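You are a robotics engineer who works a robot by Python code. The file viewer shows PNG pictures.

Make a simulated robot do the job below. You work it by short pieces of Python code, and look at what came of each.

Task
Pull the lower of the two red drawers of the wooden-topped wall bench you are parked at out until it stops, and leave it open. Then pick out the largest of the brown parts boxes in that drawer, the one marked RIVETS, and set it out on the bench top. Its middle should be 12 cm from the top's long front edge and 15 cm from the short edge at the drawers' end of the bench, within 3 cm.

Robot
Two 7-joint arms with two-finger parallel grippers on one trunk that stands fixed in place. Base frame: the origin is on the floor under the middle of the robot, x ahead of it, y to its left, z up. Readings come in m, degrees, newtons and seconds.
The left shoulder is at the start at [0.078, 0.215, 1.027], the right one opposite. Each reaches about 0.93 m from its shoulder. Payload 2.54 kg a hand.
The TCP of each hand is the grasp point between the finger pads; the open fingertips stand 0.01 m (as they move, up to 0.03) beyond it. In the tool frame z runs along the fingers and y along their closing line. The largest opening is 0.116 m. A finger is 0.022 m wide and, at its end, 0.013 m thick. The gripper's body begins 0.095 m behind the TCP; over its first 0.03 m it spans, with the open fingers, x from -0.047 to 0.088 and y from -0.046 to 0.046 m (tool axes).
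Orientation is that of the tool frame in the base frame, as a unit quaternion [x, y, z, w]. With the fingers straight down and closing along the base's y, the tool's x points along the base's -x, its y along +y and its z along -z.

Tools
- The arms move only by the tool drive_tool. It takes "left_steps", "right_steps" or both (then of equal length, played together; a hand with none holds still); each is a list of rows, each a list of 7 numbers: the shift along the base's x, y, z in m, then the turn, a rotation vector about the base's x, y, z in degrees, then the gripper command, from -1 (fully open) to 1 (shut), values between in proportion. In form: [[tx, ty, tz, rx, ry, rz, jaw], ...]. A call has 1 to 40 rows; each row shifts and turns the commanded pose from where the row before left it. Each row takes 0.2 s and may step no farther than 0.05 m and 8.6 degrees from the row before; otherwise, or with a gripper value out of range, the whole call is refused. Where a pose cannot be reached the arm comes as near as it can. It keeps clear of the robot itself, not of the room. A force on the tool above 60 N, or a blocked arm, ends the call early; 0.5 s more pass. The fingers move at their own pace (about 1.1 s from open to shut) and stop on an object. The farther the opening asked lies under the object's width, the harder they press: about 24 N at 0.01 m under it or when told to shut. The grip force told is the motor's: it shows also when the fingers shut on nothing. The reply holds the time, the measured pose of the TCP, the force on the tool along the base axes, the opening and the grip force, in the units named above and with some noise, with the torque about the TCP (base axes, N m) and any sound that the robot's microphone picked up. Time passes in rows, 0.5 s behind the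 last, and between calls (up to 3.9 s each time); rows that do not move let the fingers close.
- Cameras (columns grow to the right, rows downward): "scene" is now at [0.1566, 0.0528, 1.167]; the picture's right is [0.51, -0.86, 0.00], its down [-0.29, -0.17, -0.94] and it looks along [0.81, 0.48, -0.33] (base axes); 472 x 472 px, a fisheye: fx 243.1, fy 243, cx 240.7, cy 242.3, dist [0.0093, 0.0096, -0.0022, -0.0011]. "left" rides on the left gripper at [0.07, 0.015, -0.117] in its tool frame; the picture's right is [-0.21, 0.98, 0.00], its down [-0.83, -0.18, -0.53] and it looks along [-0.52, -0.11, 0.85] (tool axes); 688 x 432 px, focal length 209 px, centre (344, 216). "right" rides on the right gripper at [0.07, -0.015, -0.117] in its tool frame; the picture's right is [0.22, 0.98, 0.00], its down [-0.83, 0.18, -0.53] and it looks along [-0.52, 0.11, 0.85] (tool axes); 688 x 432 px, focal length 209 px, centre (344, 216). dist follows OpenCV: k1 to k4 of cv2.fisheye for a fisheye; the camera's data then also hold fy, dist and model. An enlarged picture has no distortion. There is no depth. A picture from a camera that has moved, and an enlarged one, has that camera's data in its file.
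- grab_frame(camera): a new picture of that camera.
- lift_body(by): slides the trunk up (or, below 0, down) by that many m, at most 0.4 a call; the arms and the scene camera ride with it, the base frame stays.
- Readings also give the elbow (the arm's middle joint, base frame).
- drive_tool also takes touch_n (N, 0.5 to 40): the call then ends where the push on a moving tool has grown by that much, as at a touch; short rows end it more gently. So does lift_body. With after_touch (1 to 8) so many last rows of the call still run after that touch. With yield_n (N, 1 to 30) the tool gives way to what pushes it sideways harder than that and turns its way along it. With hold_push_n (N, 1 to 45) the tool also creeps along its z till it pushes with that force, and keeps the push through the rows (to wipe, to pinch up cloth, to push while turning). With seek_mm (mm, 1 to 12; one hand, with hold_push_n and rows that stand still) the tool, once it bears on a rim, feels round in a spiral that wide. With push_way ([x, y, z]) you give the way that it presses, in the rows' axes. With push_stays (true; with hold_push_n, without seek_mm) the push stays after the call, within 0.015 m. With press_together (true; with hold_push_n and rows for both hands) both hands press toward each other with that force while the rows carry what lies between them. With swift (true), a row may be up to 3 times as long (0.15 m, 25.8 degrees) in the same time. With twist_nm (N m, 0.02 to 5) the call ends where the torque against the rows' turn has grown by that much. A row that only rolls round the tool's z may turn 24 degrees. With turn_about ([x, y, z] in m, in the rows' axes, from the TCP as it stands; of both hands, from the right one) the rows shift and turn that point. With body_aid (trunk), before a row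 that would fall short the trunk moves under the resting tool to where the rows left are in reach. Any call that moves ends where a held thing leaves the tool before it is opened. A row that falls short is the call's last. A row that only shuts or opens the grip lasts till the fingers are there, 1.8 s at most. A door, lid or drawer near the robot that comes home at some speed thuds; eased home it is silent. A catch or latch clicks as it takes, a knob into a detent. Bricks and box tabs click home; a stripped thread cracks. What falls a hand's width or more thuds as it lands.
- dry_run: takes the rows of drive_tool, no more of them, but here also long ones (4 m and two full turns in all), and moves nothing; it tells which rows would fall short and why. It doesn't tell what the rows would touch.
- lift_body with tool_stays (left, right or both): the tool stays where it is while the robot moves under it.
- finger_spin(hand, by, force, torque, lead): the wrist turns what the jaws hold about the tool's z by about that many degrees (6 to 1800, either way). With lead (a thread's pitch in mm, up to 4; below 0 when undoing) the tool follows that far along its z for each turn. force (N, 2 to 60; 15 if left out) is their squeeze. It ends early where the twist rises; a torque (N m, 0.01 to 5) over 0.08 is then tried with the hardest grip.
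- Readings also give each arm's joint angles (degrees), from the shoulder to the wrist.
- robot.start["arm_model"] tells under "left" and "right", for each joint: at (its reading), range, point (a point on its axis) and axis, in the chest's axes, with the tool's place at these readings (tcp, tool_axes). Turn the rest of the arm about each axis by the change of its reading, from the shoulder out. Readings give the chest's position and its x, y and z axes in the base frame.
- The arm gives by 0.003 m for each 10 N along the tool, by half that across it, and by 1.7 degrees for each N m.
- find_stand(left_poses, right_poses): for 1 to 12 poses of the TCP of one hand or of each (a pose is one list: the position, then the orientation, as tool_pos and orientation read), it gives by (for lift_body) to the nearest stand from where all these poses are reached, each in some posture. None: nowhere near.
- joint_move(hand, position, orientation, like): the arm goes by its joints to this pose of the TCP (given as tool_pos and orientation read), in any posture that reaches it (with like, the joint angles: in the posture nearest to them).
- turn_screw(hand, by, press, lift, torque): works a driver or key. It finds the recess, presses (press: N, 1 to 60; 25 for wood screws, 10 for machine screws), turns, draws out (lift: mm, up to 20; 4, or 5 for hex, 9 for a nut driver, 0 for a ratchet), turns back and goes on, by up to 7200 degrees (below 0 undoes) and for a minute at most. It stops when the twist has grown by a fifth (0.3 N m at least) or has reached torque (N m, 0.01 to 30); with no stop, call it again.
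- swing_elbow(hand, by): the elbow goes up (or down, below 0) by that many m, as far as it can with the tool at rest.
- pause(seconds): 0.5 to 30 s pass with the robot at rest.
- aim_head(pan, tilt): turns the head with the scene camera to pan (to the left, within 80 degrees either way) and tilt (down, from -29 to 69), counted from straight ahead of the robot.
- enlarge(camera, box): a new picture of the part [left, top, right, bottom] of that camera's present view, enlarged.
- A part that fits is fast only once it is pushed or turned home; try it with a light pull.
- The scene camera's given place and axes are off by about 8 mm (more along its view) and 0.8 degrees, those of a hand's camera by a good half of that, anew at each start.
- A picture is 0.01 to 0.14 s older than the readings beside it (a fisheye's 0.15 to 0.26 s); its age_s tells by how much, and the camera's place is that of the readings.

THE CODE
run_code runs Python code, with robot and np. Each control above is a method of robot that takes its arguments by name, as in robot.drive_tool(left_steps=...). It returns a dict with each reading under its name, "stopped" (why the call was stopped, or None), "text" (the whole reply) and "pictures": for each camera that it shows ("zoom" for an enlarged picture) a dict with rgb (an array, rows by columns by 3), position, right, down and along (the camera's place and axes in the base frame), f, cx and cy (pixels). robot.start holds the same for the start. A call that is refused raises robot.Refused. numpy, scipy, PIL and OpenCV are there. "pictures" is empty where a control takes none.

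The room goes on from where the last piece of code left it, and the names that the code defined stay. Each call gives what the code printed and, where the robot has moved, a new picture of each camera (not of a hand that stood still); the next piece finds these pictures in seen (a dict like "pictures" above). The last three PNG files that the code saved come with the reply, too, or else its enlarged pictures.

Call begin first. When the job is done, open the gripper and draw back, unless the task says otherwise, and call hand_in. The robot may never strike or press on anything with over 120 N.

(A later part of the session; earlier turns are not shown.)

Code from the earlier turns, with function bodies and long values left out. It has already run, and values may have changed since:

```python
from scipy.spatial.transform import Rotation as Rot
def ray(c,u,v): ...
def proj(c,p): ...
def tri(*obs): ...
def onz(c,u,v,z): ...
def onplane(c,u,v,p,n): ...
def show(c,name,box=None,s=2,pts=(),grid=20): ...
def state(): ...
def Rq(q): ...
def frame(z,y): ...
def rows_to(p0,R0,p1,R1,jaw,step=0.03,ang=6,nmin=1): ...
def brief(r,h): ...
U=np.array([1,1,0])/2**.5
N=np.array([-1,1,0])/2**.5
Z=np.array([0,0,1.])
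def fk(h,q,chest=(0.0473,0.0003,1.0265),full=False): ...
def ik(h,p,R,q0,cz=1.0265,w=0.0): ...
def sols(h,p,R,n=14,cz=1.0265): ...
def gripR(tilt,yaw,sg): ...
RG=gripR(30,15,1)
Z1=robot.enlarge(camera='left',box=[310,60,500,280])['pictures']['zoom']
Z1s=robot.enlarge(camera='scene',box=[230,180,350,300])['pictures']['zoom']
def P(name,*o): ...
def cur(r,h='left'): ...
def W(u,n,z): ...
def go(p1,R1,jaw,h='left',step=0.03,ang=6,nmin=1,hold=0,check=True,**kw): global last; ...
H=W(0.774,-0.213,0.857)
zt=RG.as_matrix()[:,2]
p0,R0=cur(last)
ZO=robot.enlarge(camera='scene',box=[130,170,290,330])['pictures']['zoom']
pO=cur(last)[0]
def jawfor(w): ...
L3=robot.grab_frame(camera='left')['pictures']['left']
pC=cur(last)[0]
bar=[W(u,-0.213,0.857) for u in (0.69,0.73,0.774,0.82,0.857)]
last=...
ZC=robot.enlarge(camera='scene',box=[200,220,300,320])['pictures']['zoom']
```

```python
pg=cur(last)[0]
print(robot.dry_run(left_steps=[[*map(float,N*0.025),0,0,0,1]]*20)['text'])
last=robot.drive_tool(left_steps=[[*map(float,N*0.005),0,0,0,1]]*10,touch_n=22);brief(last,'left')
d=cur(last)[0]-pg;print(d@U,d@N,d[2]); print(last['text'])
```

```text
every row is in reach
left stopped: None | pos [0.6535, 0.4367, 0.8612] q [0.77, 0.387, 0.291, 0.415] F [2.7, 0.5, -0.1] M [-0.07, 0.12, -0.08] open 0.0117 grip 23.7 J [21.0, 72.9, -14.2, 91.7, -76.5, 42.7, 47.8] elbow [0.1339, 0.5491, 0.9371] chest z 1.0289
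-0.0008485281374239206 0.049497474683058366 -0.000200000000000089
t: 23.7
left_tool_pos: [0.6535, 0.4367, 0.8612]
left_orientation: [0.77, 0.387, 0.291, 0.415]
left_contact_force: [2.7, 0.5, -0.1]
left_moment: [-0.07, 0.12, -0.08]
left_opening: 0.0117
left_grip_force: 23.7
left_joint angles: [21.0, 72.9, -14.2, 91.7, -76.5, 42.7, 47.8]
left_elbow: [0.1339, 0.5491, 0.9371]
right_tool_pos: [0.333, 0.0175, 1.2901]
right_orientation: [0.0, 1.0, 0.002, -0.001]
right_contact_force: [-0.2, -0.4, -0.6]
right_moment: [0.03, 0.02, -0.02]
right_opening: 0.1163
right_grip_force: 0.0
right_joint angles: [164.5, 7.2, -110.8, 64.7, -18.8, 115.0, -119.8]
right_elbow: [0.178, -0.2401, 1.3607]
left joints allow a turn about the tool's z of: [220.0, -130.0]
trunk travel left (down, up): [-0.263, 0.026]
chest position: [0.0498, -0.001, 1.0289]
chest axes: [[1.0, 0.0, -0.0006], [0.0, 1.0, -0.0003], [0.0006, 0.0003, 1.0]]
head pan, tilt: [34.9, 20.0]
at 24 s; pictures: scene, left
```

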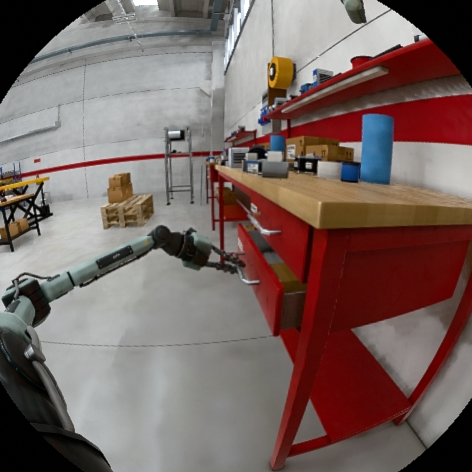

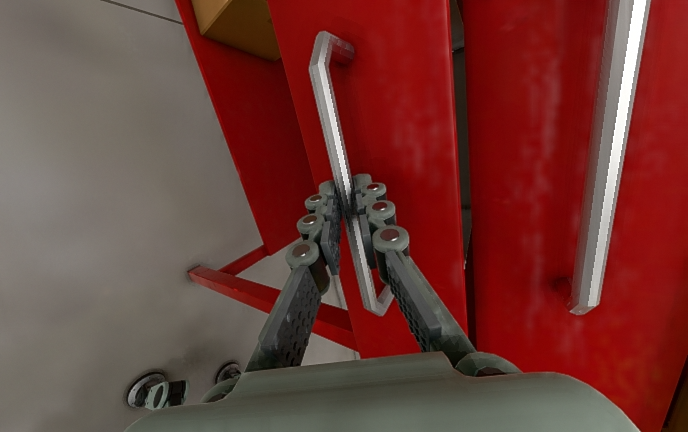

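```python
for i in range(4):
    last=robot.drive_tool(left_steps=[[*map(float,N*0.005),0,0,0,1]]*14,touch_n=12);brief(last,'left')
    d=cur(last)[0]-pg;F=np.array(last['left_contact_force']);print('  d',d@U,d@N,d[2],'F',F@U,F@N,F[2])
    if last['stopped'] or abs(F@U)>8 or abs(F[2])>8: break
```

```text
left stopped: None | pos [0.6045, 0.4861, 0.8615] q [0.77, 0.388, 0.292, 0.415] F [3.4, 0.4, -0.7] M [0.04, -0.08, 0.11] open 0.0117 grip 24.3 J [-12.0, 78.3, 15.3, 92.5, -62.9, 42.5, 36.4] elbow [0.0832, 0.5591, 0.9566] chest z 1.0289
  d -0.0005656854249492553 0.11907678195181459 9.999999999998899e-05 F 2.68700576850888 -2.1213203435596424 -0.7
left stopped: None | pos [0.5561, 0.5345, 0.8607] q [0.77, 0.388, 0.292, 0.415] F [0.7, -1.7, -0.5] M [-0.11, 0.15, -0.16] open 0.0117 grip 24.4 J [-21.8, 69.0, 35.1, 90.7, -67.3, 55.6, 32.3] elbow [0.0506, 0.5461, 0.9143] chest z 1.0289
  d -0.0005656854249492573 0.1875247183706724 -0.0007000000000000339 F -0.7071067811865475 -1.6970562748477138 -0.5
left stopped: None | pos [0.5068, 0.5842, 0.8613] q [0.77, 0.387, 0.291, 0.415] F [3.4, -0.5, -0.6] M [-0.1, 0.04, -0.15] open 0.0117 grip 23.9 J [-25.8, 63.7, 46.7, 86.6, -67.6, 66.4, 26.6] elbow [0.0251, 0.5365, 0.8939] chest z 1.0289
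  d -0.000282842712474577 0.2575282897081406 -0.00010000000000010001 F 2.0506096654409873 -2.7577164466275352 -0.6
left stopped: None | pos [0.458, 0.6316, 0.8618] q [0.769, 0.388, 0.292, 0.415] F [2.9, -1.2, -0.1] M [-0.04, 0.05, -0.09] open 0.0117 grip 23.8 J [-28.1, 61.2, 55.4, 80.1, -67.0, 75.9, 20.4] elbow [0.0149, 0.5305, 0.8869] chest z 1.0289
  d -0.0012727922061357535 0.3255519620582865 0.00039999999999995595 F 1.2020815280171309 -2.899137802864845 -0.1
at 37 s; pictures: scene, left
```

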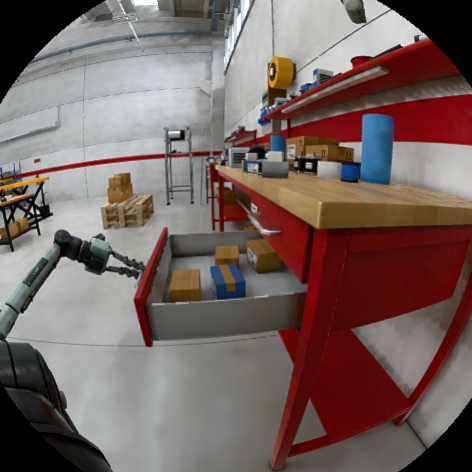

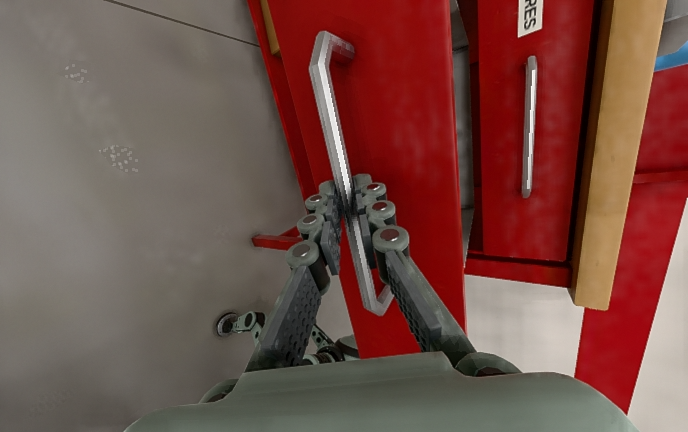

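```python
print(robot.dry_run(left_steps=[[*map(float,N*0.02),0,0,0,1]]*11)['text'])
for i in range(3):
    last=robot.drive_tool(left_steps=[[*map(float,N*0.004),0,0,0,1]]*14,touch_n=10);brief(last,'left')
    d=cur(last)[0]-pg;F=np.array(last['left_contact_force']);print('  d',d@U,d@N,d[2],'F',F@U,F@N,F[2])
    if last['stopped'] or abs(F@U)>8 or abs(F[2])>8 or abs(F@N)>8: break
print(last['text'])
```

```text
every row is in reach
left stopped: None | pos [0.4177, 0.6704, 0.8614] q [0.771, 0.386, 0.291, 0.416] F [0.4, -0.9, -0.1] M [-0.1, 0.1, -0.17] open 0.0117 grip 24.1 J [-29.5, 61.2, 61.0, 72.9, -66.5, 83.1, 15.0] elbow [0.0117, 0.5264, 0.8872] chest z 1.0289
  d -0.0023334523779156287 0.3814841084501424 0.0 F -0.35355339059327373 -0.9192388155425117 -0.1
left stopped: None | pos [0.3806, 0.71, 0.8615] q [0.771, 0.386, 0.291, 0.416] F [5.0, -0.1, 0.0] M [-0.06, 0.07, -0.17] open 0.0117 grip 23.9 J [-30.7, 62.6, 65.7, 63.9, -66.4, 89.8, 9.2] elbow [0.0096, 0.534, 0.8993] chest z 1.0288
  d -0.0005656854249492942 0.4357191985671506 9.999999999998899e-05 F 3.4648232278140827 -3.606244584051392 0.0
left stopped: stopped in row 7 (left hand): the force on the tool changed by as much as was asked; the commanded pose now lies on the row's line, as far along as the tool got | pos [0.3647, 0.7238, 0.8611] q [0.77, 0.386, 0.291, 0.416] F [2.3, 1.0, 0.2] M [-0.05, 0.07, -0.09] open 0.0117 grip 23.8 J [-31.1, 63.5, 67.1, 60.0, -66.5, 92.1, 6.8] elbow [0.0137, 0.5349, 0.9066] chest z 1.0289
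  d -0.002050609665440989 0.456720269968391 -0.000300000000000078 F 2.3334523779156067 -0.9192388155425115 0.2
t: 45.0
left_tool_pos: [0.3647, 0.7238, 0.8611]
left_orientation: [0.77, 0.386, 0.291, 0.416]
left_contact_force: [2.3, 1.0, 0.2]
left_moment: [-0.05, 0.07, -0.09]
left_opening: 0.0117
left_grip_force: 23.8
left_joint angles: [-31.1, 63.5, 67.1, 60.0, -66.5, 92.1, 6.8]
left_elbow: [0.0137, 0.5349, 0.9066]
right_tool_pos: [0.3329, 0.0177, 1.29]
right_orientation: [0.0, 1.0, 0.001, 0.0]
right_contact_force: [0.1, 0.1, -0.9]
right_moment: [0.02, -0.02, -0.01]
right_opening: 0.1163
right_grip_force: 0.0
right_joint angles: [164.5, 7.2, -110.7, 64.7, -18.8, 115.0, -119.7]
right_elbow: [0.1765, -0.2399, 1.3617]
left joints allow a turn about the tool's z of: [180.0, -170.0]
trunk travel left (down, up): [-0.264, 0.025]
chest position: [0.0498, -0.0009, 1.0289]
chest axes: [[1.0, 0.0, -0.0005], [0.0, 1.0, -0.0004], [0.0005, 0.0004, 1.0]]
head pan, tilt: [34.9, 20.0]
stopped in row 7 (left hand): the force on the tool changed by as much as was asked; the commanded pose now lies on the row's line, as far along as the tool got
at 45 s; pictures: scene, left
```

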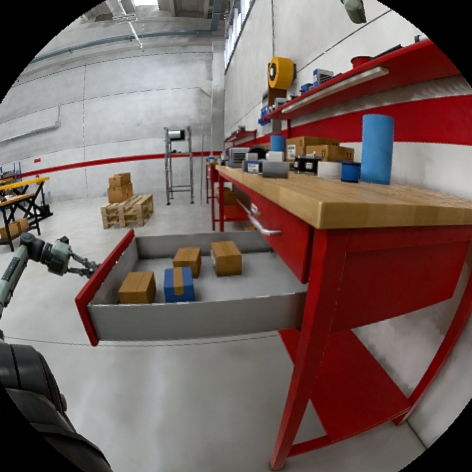

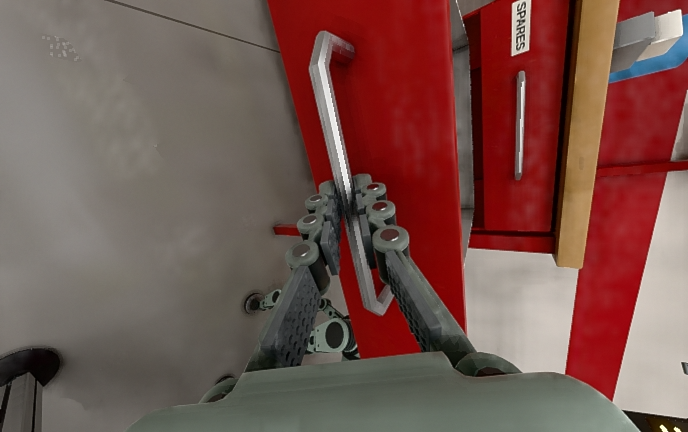

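```python
last=robot.drive_tool(left_steps=[[*map(float,N*0.0015),0,0,0,1]]*10,touch_n=14);brief(last,'left')
d=cur(last)[0]-pg;F=np.array(last['left_contact_force']);print('  d',d@U,d@N,d[2],'F',F@U,F@N,F[2])
ZB=robot.enlarge(camera='scene',box=[110,200,270,330])['pictures']['zoom']
```

```text
left stopped: stopped in row 5 (left hand): the force on the tool changed by as much as was asked; the commanded pose now lies on the row's line, as far along as the tool got | pos [0.3647, 0.7238, 0.8611] q [0.77, 0.386, 0.291, 0.416] F [3.4, -1.2, -0.4] M [-0.11, 0.11, -0.16] open 0.0117 grip 23.9 J [-31.1, 63.5, 67.1, 59.9, -66.5, 92.1, 6.7] elbow [0.0137, 0.5349, 0.9066] chest z 1.0289
  d -0.002050609665440989 0.456720269968391 -0.000300000000000078 F 1.5556349186104044 -3.2526911934581184 -0.4
at 46 s; pictures: scene, 140_zoom.png
```

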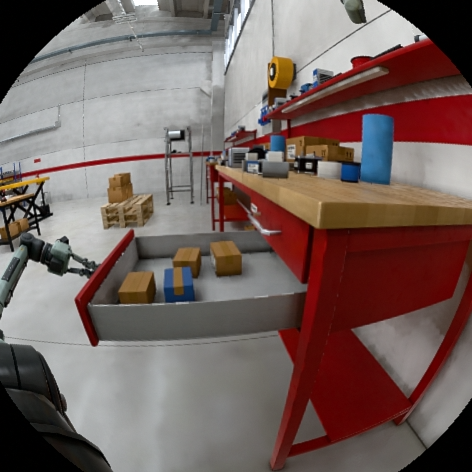

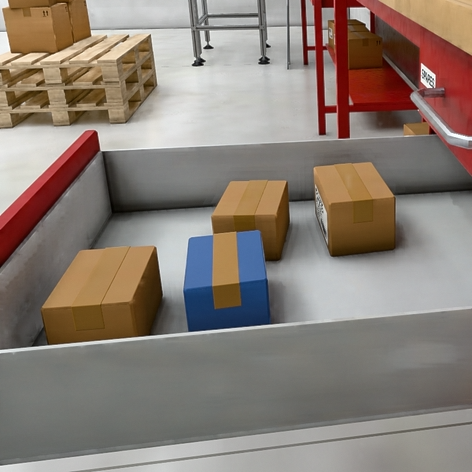

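```python
last=robot.drive_tool(left_steps=[[0,0,0,0,0,0,jawfor(0.036)]]*3);brief(last,'left')
p0,R0=cur(last)
p1=p0-zt*0.06
print(robot.dry_run(left_steps=rows_to(p0,R0,p1,R0,0.4)+rows_to(p1,R0,p1+Z*0.17,R0,0.4))['text'])
go(p1,R0,jawfor(0.036),step=0.012)
go(p1+Z*0.17,R0,jawfor(0.036),step=0.025)
```

```text
left stopped: None | pos [0.3645, 0.7243, 0.8613] q [0.77, 0.386, 0.291, 0.416] F [-0.1, -1.3, 0.6] M [0.0, -0.02, -0.02] open 0.0363 grip 0.0 J [-31.1, 63.5, 67.1, 59.7, -66.5, 92.2, 6.6] elbow [0.0139, 0.5388, 0.9051] chest z 1.0289
every row is in reach
left stopped: None | pos [0.3194, 0.7487, 0.8902] q [0.77, 0.386, 0.291, 0.416] F [-0.4, -0.8, -0.3] M [-0.01, 0.04, -0.02] open 0.0363 grip 0.2 J [-34.9, 65.7, 77.0, 53.5, -68.4, 100.1, 4.8] elbow [0.0075, 0.5417, 0.9231] chest z 1.0289
left stopped: None | pos [0.3193, 0.7467, 1.0592] q [0.77, 0.386, 0.291, 0.416] F [0.4, -0.3, 0.8] M [0.02, -0.02, 0.0] open 0.0363 grip 0.0 J [-36.5, 80.8, 98.8, 47.0, -76.8, 112.9, 18.5] elbow [0.0548, 0.5638, 1.0021] chest z 1.0289
at 52 s; pictures: scene, left
```

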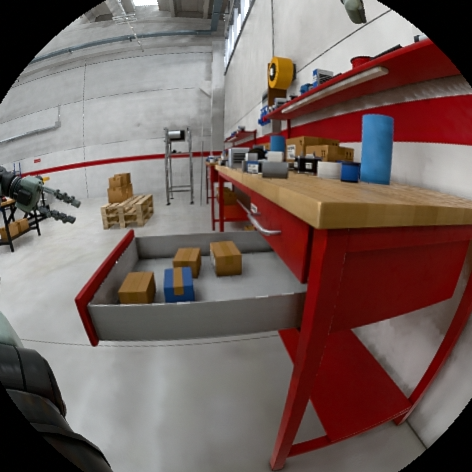

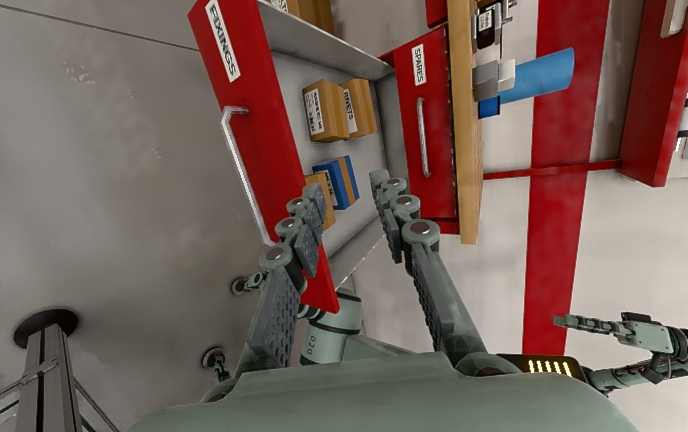

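```python
L4=seen['left']
Z4=robot.enlarge(camera='left',box=[280,65,410,155])['pictures']['zoom']
Z4s=robot.enlarge(camera='scene',box=[195,225,260,290])['pictures']['zoom']
show(Z4,'a.png',s=1.7);show(Z4s,'b.png',s=2)
```

```text
at 52 s; pictures: a.png, b.png
```

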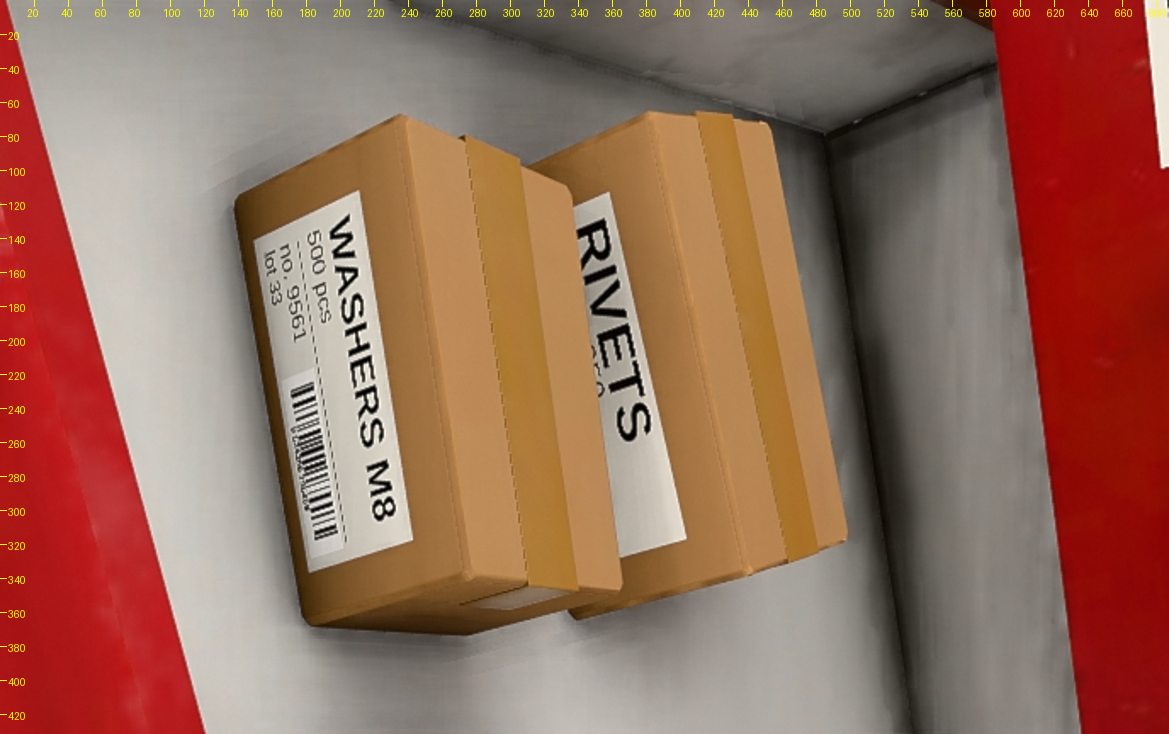

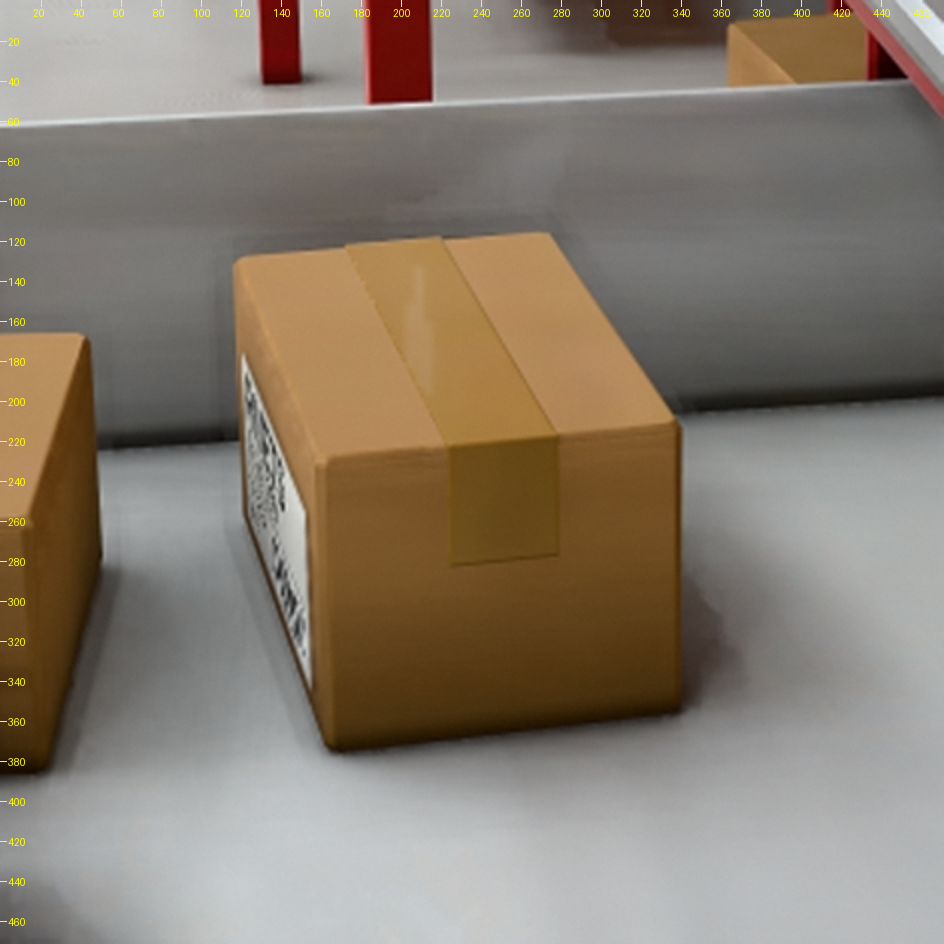

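```python
c1=P('top far front',(Z4,381,65),(Z4s,117,129))
c2=P('top far back',(Z4,452,71),(Z4s,274,115))
c3=P('top near back',(Z4,498,317),(Z4s,339,210))
c4=P('top near front',(Z4,440,337),(Z4s,160,228))
c5=P('bottom near front',(Z4,337,364),(Z4s,164,376))
P('washers top far back',(Z4,335,109),(Z4s,44,166))
P('washers top near back',(Z4,365,346),(Z4s,15,260))
print('centre',(c1+c2+c3+c4)/4,'w',np.linalg.norm(c1-c2),np.linalg.norm(c3-c4),'l',np.linalg.norm(c1-c4),np.linalg.norm(c2-c3))
for a,b in((c1,c4),(c2,c3)): d=a-b;print(np.degrees(np.arctan2(d[1],d[0])))
```

```text
top far front [0.7416 0.6001 0.8727] [0.0035, 0.0035] U 0.9488 N -0.1001
top far back [0.8021 0.549  0.8731] [0.0031, 0.0031] U 0.9554 N -0.1789
top near back [0.7169 0.4508 0.8741] [0.0036, 0.0036] U 0.8257 N -0.1882
top near front [0.6572 0.5013 0.8743] [0.0037, 0.0037] U 0.8192 N -0.1102
bottom near front [0.6565 0.5014 0.8055] [0.0029, 0.0029] U 0.8188 N -0.1097
washers top far back [0.7016 0.6115 0.8636] [0.0034, 0.0034] U 0.9285 N -0.0637
washers top near back [0.6153 0.5456 0.8638] [0.0035, 0.0035] U 0.8209 N -0.0493
centre [0.7294 0.5253 0.8736] w 0.07914309630157991 0.07823581568337716 l 0.13000650216098453 0.13002842569006615
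49.48025060072934
49.08077521689938
at 52 s; pictures: none, as the robot has not moved
```

```python
def boxR(yaw,tilt):
    a=np.array([np.cos(np.radians(yaw)),np.sin(np.radians(yaw)),0]);t=np.radians(tilt)
    return frame(a*np.sin(t)-Z*np.cos(t),-np.cross(Z,a))
BC=np.array([0.7294,0.5253,0.845])
RB=boxR(49.3,30)
for nm,p,R in (('grasp',BC,RB),('pre',W(0.80,-0.05,1.05),RB),('high',W(0.7,-0.1,1.22),RB),('place45',np.array([0.67,0.17,1.14]),boxR(45,30)),('place0',np.array([0.67,0.17,1.14]),boxR(20,30))):
    print(nm,robot.find_stand(left_poses=[[*map(float,p),*map(float,R.as_quat())]])['text'])
    for q,e in sols('left',p,R,10): print('   ',q.round(0),e.round(2))
p0,R0=cur(last)
print(robot.dry_run(left_steps=rows_to(p0,R0,W(0.78,0.0,1.10),RB,0))['text'])
```

```text
grasp by: 0.0
    [90. -9. 86. 60. 93. 64. -3.] [0.43 0.18 1.03]
    [ 106.   49. -117.   60. -101.   68.   65.] [0.32 0.47 1.09]
    [ 83.  -7.  73.  60. 105.  71.  -1.] [0.43 0.19 0.99]
    [ 114.   45. -134.   60.   91.  -61. -115.] [0.32 0.45 1.12]
    [ -57.  147.   16.   60.  117.  -48. -119.] [0.34 0.4  1.17]
    [119.   6. 147.  60.  17.  36.  22.] [0.39 0.26 1.18]
    [-57. 147.  16.  60. -63.  48.  61.] [0.34 0.4  1.17]
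    [  90.   51.  -86.   60. -118.   78.   61.] [0.31 0.47 1.03]
pre by: 0.0
    [112. -15.  83.  81. -99. -77. 160.] [0.39 0.14 1.16]
    [ 128.   64. -106.   81.   76.  -97. -120.] [0.22 0.52 1.13]
    [ 89.  -5.  49.  81. 110. 102. -18.] [0.43 0.2  1.04]
    [  88.   59.  -47.   81.   50. -115. -129.] [0.27 0.51 1.03]
    [-18. 147.   1.  81. -56.  60.  54.] [0.19 0.41 1.3 ]
    [ 94.  -9.  57.  81. -77. -96. 160.] [0.42 0.18 1.06]
    [ 117.  -16.   90.   81. -105.  -73.  161.] [0.38 0.14 1.18]
    [ -20.  138.   13.   81.  111.  -68. -121.] [0.18 0.45 1.27]
high by: 0.0
    [130. -23.  84.  71.  63.  91.  -9.] [0.33 0.1  1.24]
    [129. -23.  81.  71.  65.  92.  -9.] [0.33 0.1  1.23]
    [ 140.   46. -101.   71.  -96.  115.   62.] [0.24 0.46 1.22]
    [ -17.  146.   33.   71.  113.  -93. -121.] [0.18 0.4  1.3 ]
    [ 108.  -12.   42.   71.  -84. -115.  167.] [0.4  0.16 1.15]
    [ 108.  -12.   42.   71.  -84. -115.  167.] [0.4  0.16 1.15]
    [ 149.   44. -116.   71.  -88.  109.   63.] [0.22 0.45 1.25]
    [-16. 147.  30.  71. -64.  92.  58.] [0.17 0.4  1.31]
place45 by: 0.0
    [ 118.   18.  -82.   61.   73. -115. -100.] [0.38 0.3  1.19]
    [ 128.   18. -102.   61.  -89.  105.   81.] [0.35 0.3  1.23]
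    [ 118.   18.  -82.   61.   73. -115. -100.] [0.38 0.3  1.19]
place0 by: 0.0
    [ 108.   23.  -62.   72. -116.  115.   57.] [0.39 0.34 1.13]
    [ 130.   26. -102.   72.   95.  -94. -119.] [0.33 0.35 1.23]
    [129.  26. -99.  72. -87.  96.  62.] [0.33 0.35 1.22]
every row is in reach
at 52 s; pictures: scene
```

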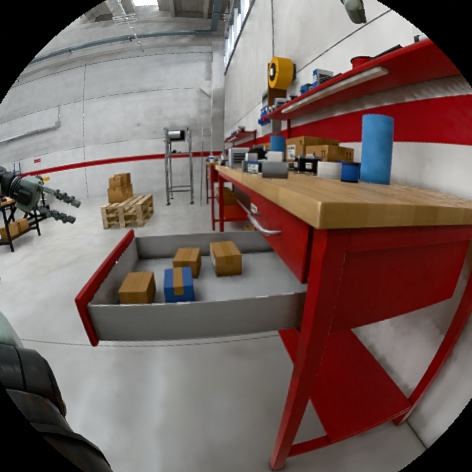

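```python
pv=W(0.78,0.0,1.10)
q1,e,a=ik('left',pv,RB,np.array([128,64,-106,81,-104,97,60.]),cz=1.029);print(q1,e,a)
q0=np.array(last['left_joint angles'])
for s in np.linspace(0,1,9):
    t,M,Pj=fk('left',q0+(q1-q0)*s,(0.0498,0,1.029),True);print(round(s,2),t.round(2),'elbow',Pj[3].round(2),'wrist',Pj[5].round(2))
```

```text
[ 134.7843   67.5143 -103.8594   83.1814 -104.1814  104.5799   55.718 ] 8.903367404022203e-07 6.267121707177939e-05
0.0 [0.32 0.75 1.06] elbow [0.06 0.56 1.  ] wrist [0.14 0.84 1.18]
0.12 [0.36 0.73 1.02] elbow [0.07 0.56 0.98] wrist [0.19 0.83 1.15]
0.25 [0.41 0.7  0.99] elbow [0.1  0.56 0.97] wrist [0.26 0.81 1.14]
0.38 [0.46 0.66 0.97] elbow [0.13 0.56 0.97] wrist [0.34 0.76 1.15]
0.5 [0.51 0.61 0.98] elbow [0.17 0.55 0.98] wrist [0.4  0.7  1.17]
0.62 [0.54 0.57 1.  ] elbow [0.19 0.55 1.01] wrist [0.46 0.63 1.21]
0.75 [0.56 0.55 1.03] elbow [0.21 0.54 1.05] wrist [0.48 0.56 1.25]
0.88 [0.57 0.54 1.06] elbow [0.21 0.54 1.09] wrist [0.49 0.5  1.28]
1.0 [0.55 0.55 1.1 ] elbow [0.19 0.53 1.13] wrist [0.48 0.46 1.3 ]
at 52 s; pictures: none, as the robot has not moved
```

```python
last=robot.swing_elbow(hand='left',by=0.15);brief(last,'left')
p0,R0=cur(last)
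pm=np.array([0.42,0.66,1.14]); Rm=Rot.from_rotvec((RB*R0.inv()).as_rotvec()*0.4)*R0
print(robot.dry_run(left_steps=rows_to(p0,R0,pm,Rm,0))['text'])
```

```text
left stopped: None | pos [0.3185, 0.7474, 1.0604] q [0.77, 0.386, 0.293, 0.415] F [-0.3, -0.2, 0.0] M [0.02, 0.03, 0.06] open 0.0363 grip 0.1 J [-64.3, 79.4, 114.6, 46.7, -65.7, 108.0, 16.5] elbow [0.0325, 0.5648, 1.0151] chest z 1.0289
every row is in reach
at 53 s; pictures: scene
```

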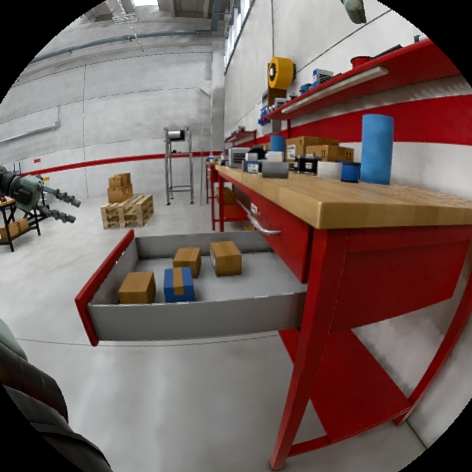

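```python
q0=np.array(last['left_joint angles'])
p0,R0=cur(last)
def clear_drawer(p):
    u,n,z=p@U,p@N,p[2]
    return np.linalg.norm([max(0.53-u,0,u-1.02),max(n-0.21,0,-0.25-n),max(z-0.925,0,0.79-z)])
for pm,f in ((np.array([0.36,0.70,1.13]),0.0),(np.array([0.40,0.66,1.15]),0.3),(np.array([0.45,0.66,1.18]),0.5),(pv,1.0)):
    Rm=Rot.from_rotvec((RB*R0.inv()).as_rotvec()*f)*R0
    q1,e,a=ik('left',pm,Rm,np.array([110,95,-90,75,-60,95,35.]),cz=1.029);print(pm,f,q1.round(0),round(e,4),round(a,2))
    for s in np.linspace(0,1,6):
        t,M,Pj=fk('left',q0+(q1-q0)*s,(0.0498,0,1.029),True);print('   ',round(s,2),t.round(2),'elbow',Pj[3].round(2),round(clear_drawer(Pj[3]),2),round(clear_drawer(t),2))
```

```text
[0.36 0.7  1.13] 0.0 [125.  96. -66.  56. -69. 107.  31.] 0.0 0.0
    0.0 [0.32 0.75 1.06] elbow [0.03 0.56 1.02] 0.22 0.16
    0.2 [0.38 0.71 1.06] elbow [0.07 0.56 1.  ] 0.18 0.14
    0.4 [0.41 0.69 1.09] elbow [0.1  0.57 1.02] 0.17 0.17
    0.6 [0.41 0.68 1.13] elbow [0.09 0.57 1.04] 0.18 0.21
    0.8 [0.38 0.69 1.15] elbow [0.07 0.57 1.05] 0.2 0.22
    1.0 [0.36 0.7  1.13] elbow [0.06 0.57 1.03] 0.2 0.21
[0.4  0.66 1.15] 0.3 [130.  90. -70.  69. -84. 109.  38.] 0.0 0.0
    0.0 [0.32 0.75 1.06] elbow [0.03 0.56 1.02] 0.22 0.16
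    0.2 [0.38 0.71 1.05] elbow [0.07 0.56 1.  ] 0.18 0.12
    0.4 [0.42 0.68 1.07] elbow [0.1  0.56 1.01] 0.16 0.14
    0.6 [0.43 0.66 1.11] elbow [0.11 0.56 1.03] 0.16 0.18
    0.8 [0.42 0.65 1.14] elbow [0.1  0.56 1.05] 0.18 0.21
    1.0 [0.4  0.66 1.15] elbow [0.09 0.57 1.05] 0.19 0.22
[0.45 0.66 1.18] 0.5 [139.  78. -81.  62. -95. 110.  35.] 0.0 0.0
    0.0 [0.32 0.75 1.06] elbow [0.03 0.56 1.02] 0.22 0.16
    0.2 [0.37 0.73 1.01] elbow [0.07 0.56 0.98] 0.18 0.1
    0.4 [0.43 0.69 1.01] elbow [0.11 0.56 0.98] 0.13 0.08
    0.6 [0.48 0.65 1.05] elbow [0.15 0.56 1.01] 0.12 0.12
    0.8 [0.49 0.64 1.11] elbow [0.16 0.56 1.06] 0.15 0.19
    1.0 [0.45 0.66 1.18] elbow [0.14 0.55 1.1 ] 0.2 0.25
[0.5515 0.5515 1.1   ] 1.0 [ 128.   68.  -94.   83. -107.  107.   55.] 0.0 0.0
    0.0 [0.32 0.75 1.06] elbow [0.03 0.56 1.02] 0.22 0.16
    0.2 [0.37 0.72 0.97] elbow [0.06 0.56 0.97] 0.18 0.06
    0.4 [0.45 0.65 0.93] elbow [0.11 0.56 0.95] 0.12 0.0
    0.6 [0.52 0.58 0.95] elbow [0.18 0.55 0.98] 0.08 0.02
    0.8 [0.57 0.54 1.01] elbow [0.21 0.54 1.04] 0.12 0.09
    1.0 [0.55 0.55 1.1 ] elbow [0.2  0.53 1.12] 0.2 0.17
at 53 s; pictures: none, as the robot has not moved
```

```python
pm=np.array([0.40,0.66,1.15]);Rm=Rot.from_rotvec((RB*R0.inv()).as_rotvec()*0.3)*R0
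last=robot.joint_move(hand='left',position=pm.tolist(),orientation=Rm.as_quat().tolist(),like=[130,90,-70,69,-84,109,38]);brief(last,'left')
p0,R0=cur(last)
print(robot.dry_run(left_steps=rows_to(p0,R0,pv,RB,0))['text'])
```

```text
left stopped: None | pos [0.3997, 0.659, 1.1505] q [0.828, 0.404, 0.282, 0.266] F [1.2, 0.3, 0.1] M [-0.01, -0.01, 0.01] open 0.0363 grip 0.1 J [75.0, 89.9, -14.2, 68.2, -84.3, 109.6, 38.0] elbow [0.0924, 0.5661, 1.043] chest z 1.0292
every row is in reach
at 60 s; pictures: scene, left
```

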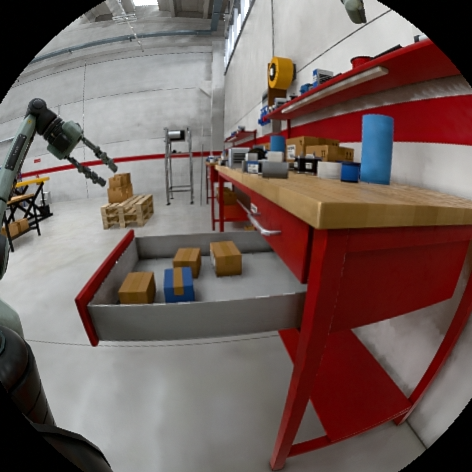

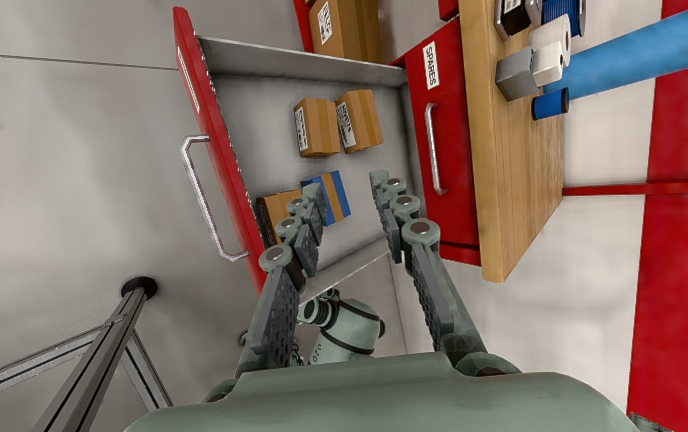

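```python
L5=seen['left']
Z5=robot.enlarge(camera='left',box=[440,170,600,300])['pictures']['zoom']
go(pv,RB,-1,step=0.025,ang=4,hold=2)
L6=robot.grab_frame(camera='left')['pictures']['left']
show(L6,'a.png',s=2,pts=[c1,c2,c3,c4])
show(Z5,'b.png',s=1.6)
```

```text
left stopped: None | pos [0.5519, 0.5523, 1.1014] q [0.878, 0.4, 0.238, -0.111] F [0.5, -0.4, -0.5] M [0.01, 0.02, 0.01] open 0.116 grip 0.1 J [107.2, 66.5, -65.6, 83.3, -118.4, 115.0, 51.0] elbow [0.2246, 0.5308, 1.084] chest z 1.0284
at 63 s; pictures: scene, left, a.png, b.png
```

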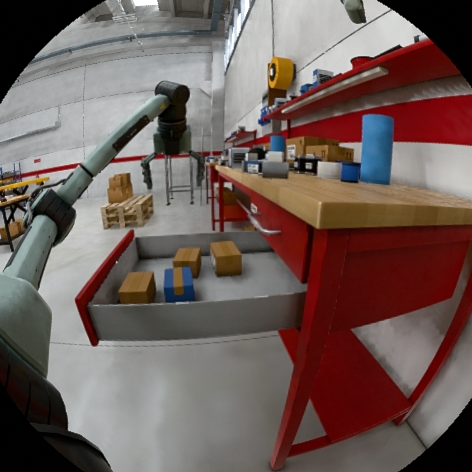

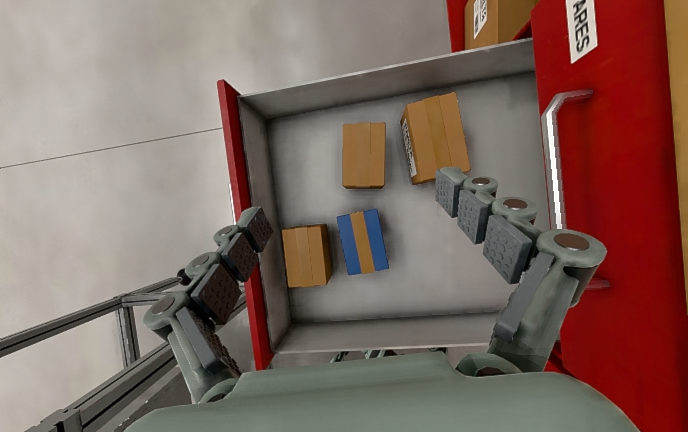

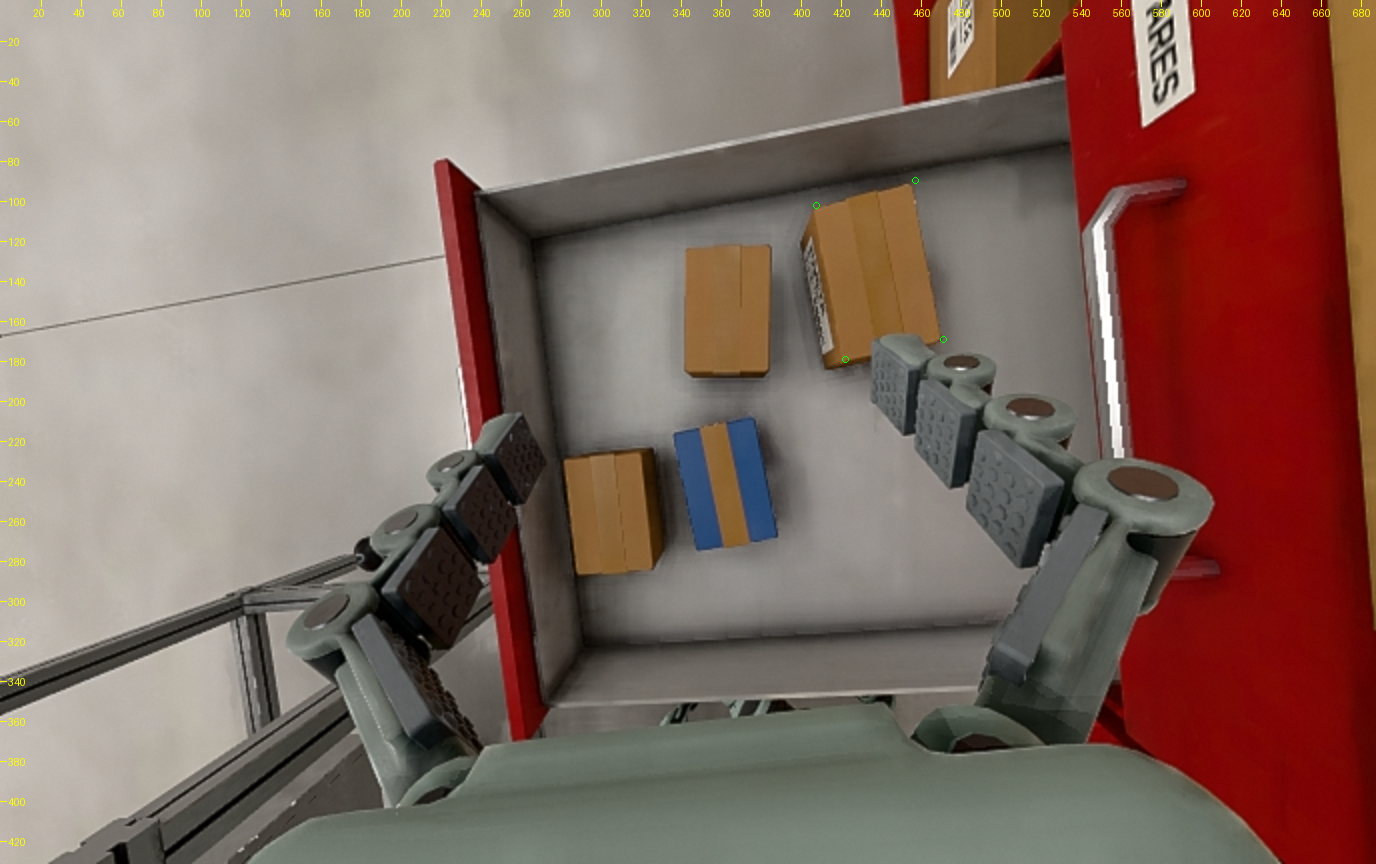

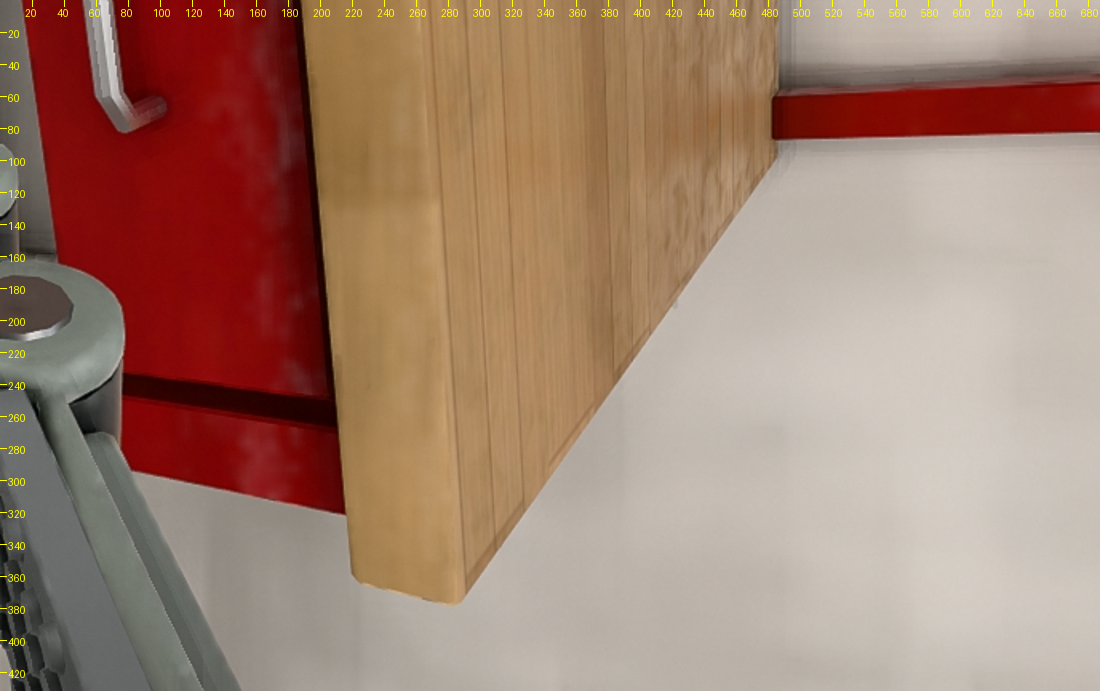

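```python
ZR=robot.enlarge(camera='right',box=[340,205,460,285])['pictures']['zoom']
R1=robot.grab_frame(camera='right')['pictures']['right']
ZB6=robot.enlarge(camera='left',box=[380,80,500,195])['pictures']['zoom']
show(ZR,'a.png',s=1.6);show(R1,'b.png',box=[170,190,520,390],s=3.5);show(ZB6,'c.png',s=1.6)
print({a:b for a,b in R1.items() if a!='rgb'})
```

```text
{'position': array([0.2648, 0.0009, 1.4074]), 'right': array([-0.2137,  0.9769,  0.0021]), 'down': array([0.8265, 0.1796, 0.5335]), 'along': array([ 0.5208,  0.1157, -0.8458]), 'f': 209.3, 'cx': 344.0, 'cy': 216.0, 'age_s': 0.068}
at 63 s; pictures: a.png, b.png, c.png
```

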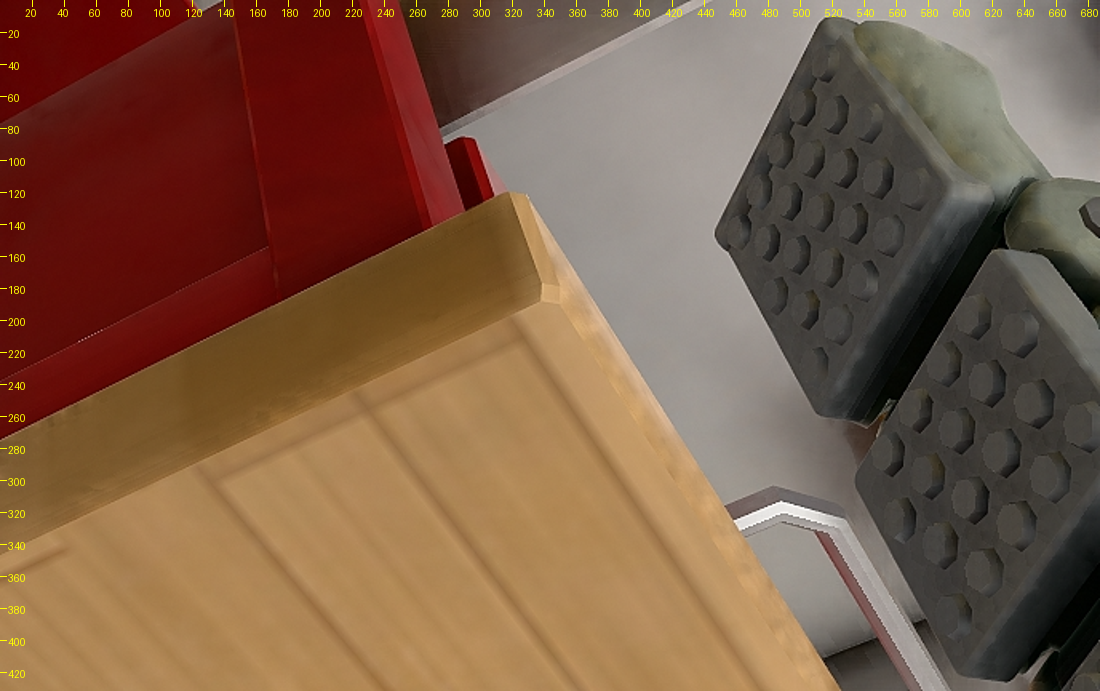

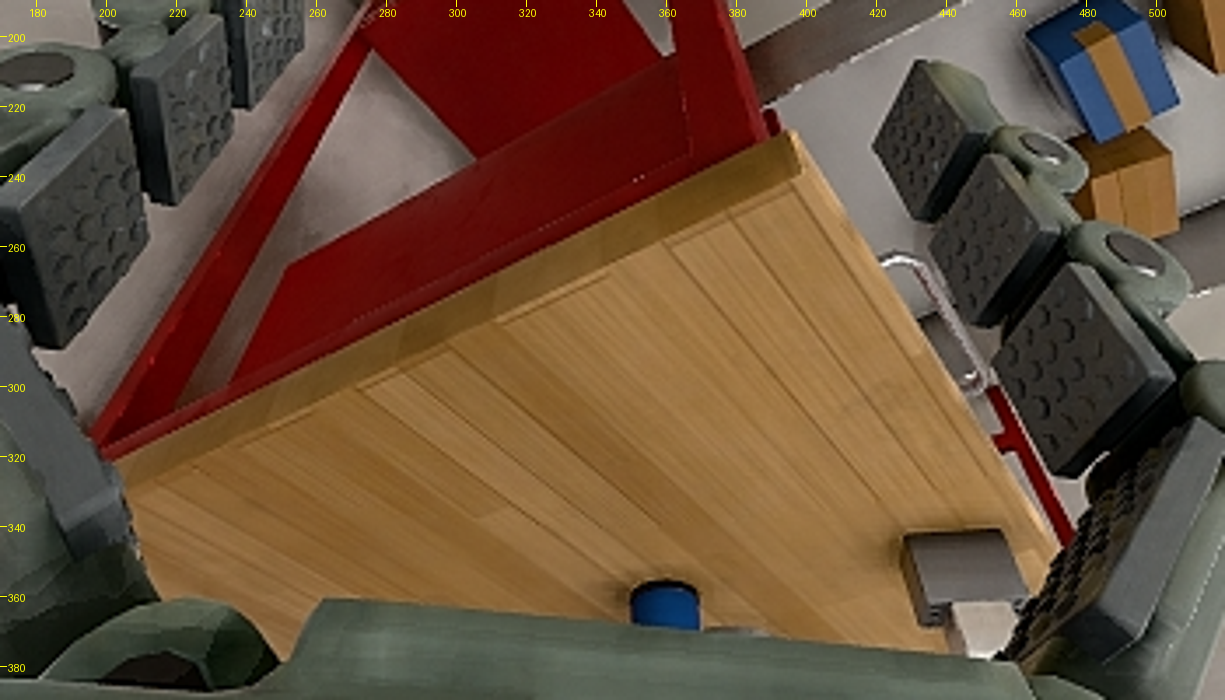

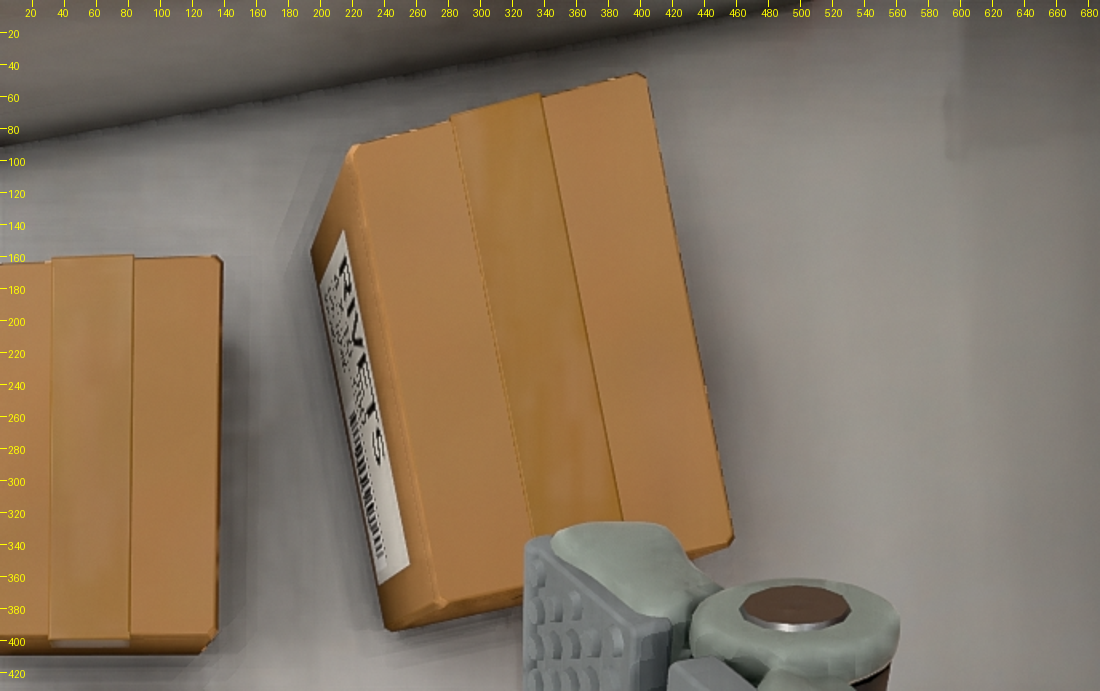

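```python
P('corner top',(ZR,345,182),(Z5,285,375),(Z1,495,419),(Z1s,336,95))
P('corner top hands',(ZR,345,182),(Z5,285,375),(Z1,495,419))
P('corner bottom',(ZR,324,120),(Z5,221,362),(Z1s,324,194))
for nm,c,u,v in (('short edge',R1,208,330),('short edge',R1,290,288),('front edge',R1,455,318),('front edge',ZR,520,432),('back corner',Z5,486,97),('grey block',R1,428,343),('grey block',R1,455,341),('blue',R1,359,356)):
    p=onz(c,u,v,1.107);print(nm,p,round(p@U,3),round(p@N,3))
d1=P('top far front',(Z4,381,65),(ZB6,219,90))
d2=P('top far back',(Z4,452,71),(ZB6,403,44))
d3=P('top near back',(Z4,498,317),(ZB6,459,339))
d4=P('top near front',(Z4,440,337),(ZB6,273,379))
d5=P('bottom near front',(Z4,337,364),(ZB6,241,394))
cs=[onz(ZB6,u,v,0.873) for u,v in ((219,90),(403,44),(459,339),(273,379))]
print(np.array(cs),np.mean(cs,0))
for a,b in((cs[0],cs[3]),(cs[1],cs[2])): d=a-b;print(np.degrees(np.arctan2(d[1],d[0])),np.linalg.norm(d))
print(np.linalg.norm(cs[0]-cs[1]))
for u,v in ((139,160),(136,396)): p=onz(ZB6,u,v,0.863);print('washers',p@U,p@N)
```

```text
corner top [0.4865 0.1568 1.103 ] [0.0064, 0.002, 0.0025, 0.0048] U 0.4549 N -0.2331
corner top hands [0.4864 0.1577 1.101 ] [0.0052, 0.002, 0.0033] U 0.4554 N -0.2324
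corner bottom [0.4839 0.1565 1.0654] [0.0041, 0.0028, 0.004] U 0.4529 N -0.2315
short edge [ 0.8638 -0.2265  1.107 ] 0.451 -0.771
short edge [ 0.6547 -0.0329  1.107 ] 0.44 -0.486
front edge [0.6811 0.3715 1.107 ] 0.744 -0.219
front edge [0.5804 0.2652 1.107 ] 0.598 -0.223
back corner [ 0.9904 -0.3253  1.107 ] 0.47 -0.93
grey block [0.8045 0.3563 1.107 ] 0.821 -0.317
grey block [0.7793 0.4241 1.107 ] 0.851 -0.251
blue [0.9152 0.1889 1.107 ] 0.781 -0.514
top far front [0.7402 0.6003 0.8696] [0.0001, 0.0001] U 0.9479 N -0.0989
top far back [0.8002 0.5492 0.8705] [0.0003, 0.0003] U 0.9542 N -0.1775
top near back [0.7165 0.4497 0.8701] [0.0001, 0.0001] U 0.8246 N -0.1887
top near front [0.655  0.5012 0.8711] [0.0004, 0.0004] U 0.8176 N -0.1088
bottom near front [0.6552 0.5011 0.8028] [0.0, 0.0] U 0.8177 N -0.109
[[0.7387 0.5999 0.873 ]
 [0.7983 0.549  0.873 ]
 [0.7152 0.4503 0.873 ]
 [0.6543 0.5011 0.873 ]] [0.7266 0.5251 0.873 ]
49.48425884790295 0.12988047830672694
49.889297969797916 0.12907366125323766
0.07838679503656083
washers 0.9255777423483196 -0.06169471473566061
washers 0.8180479411374691 -0.04874739398534484
at 63 s; pictures: none, as the robot has not moved
```

```python
BC=np.array([0.728,0.525,0.0]); RB=boxR(49.5,30); nb=-RB.as_matrix()[:,1]
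last=robot.swing_elbow(hand='left',by=0.08);brief(last,'left')
JO=jawfor(0.102)
pA=BC+nb*0.05+Z*1.0
p0,R0=cur(last)
print(robot.dry_run(left_steps=rows_to(p0,R0,pA,RB,JO)+rows_to(pA,RB,BC+Z*0.843,RB,JO))['text'])
go(pA,RB,JO,step=0.02,hold=2)
```

```text
left stopped: None | pos [0.5516, 0.5514, 1.1012] q [0.878, 0.4, 0.238, -0.11] F [1.0, 0.6, 0.4] M [0.04, 0.02, -0.01] open 0.116 grip 0.0 J [147.9, 65.4, -122.3, 83.5, -98.0, 98.8, 56.7] elbow [0.1751, 0.5253, 1.1583] chest z 1.0294
every row is in reach
left stopped: None | pos [0.6901, 0.5592, 1.0006] q [0.876, 0.407, 0.234, -0.109] F [-0.1, -0.4, 0.6] M [0.0, 0.01, -0.01] open 0.1019 grip 0.1 J [125.0, 50.6, -122.6, 59.7, -93.6, 79.5, 54.6] elbow [0.2764, 0.4774, 1.1554] chest z 1.0286
at 68 s; pictures: scene, left
```

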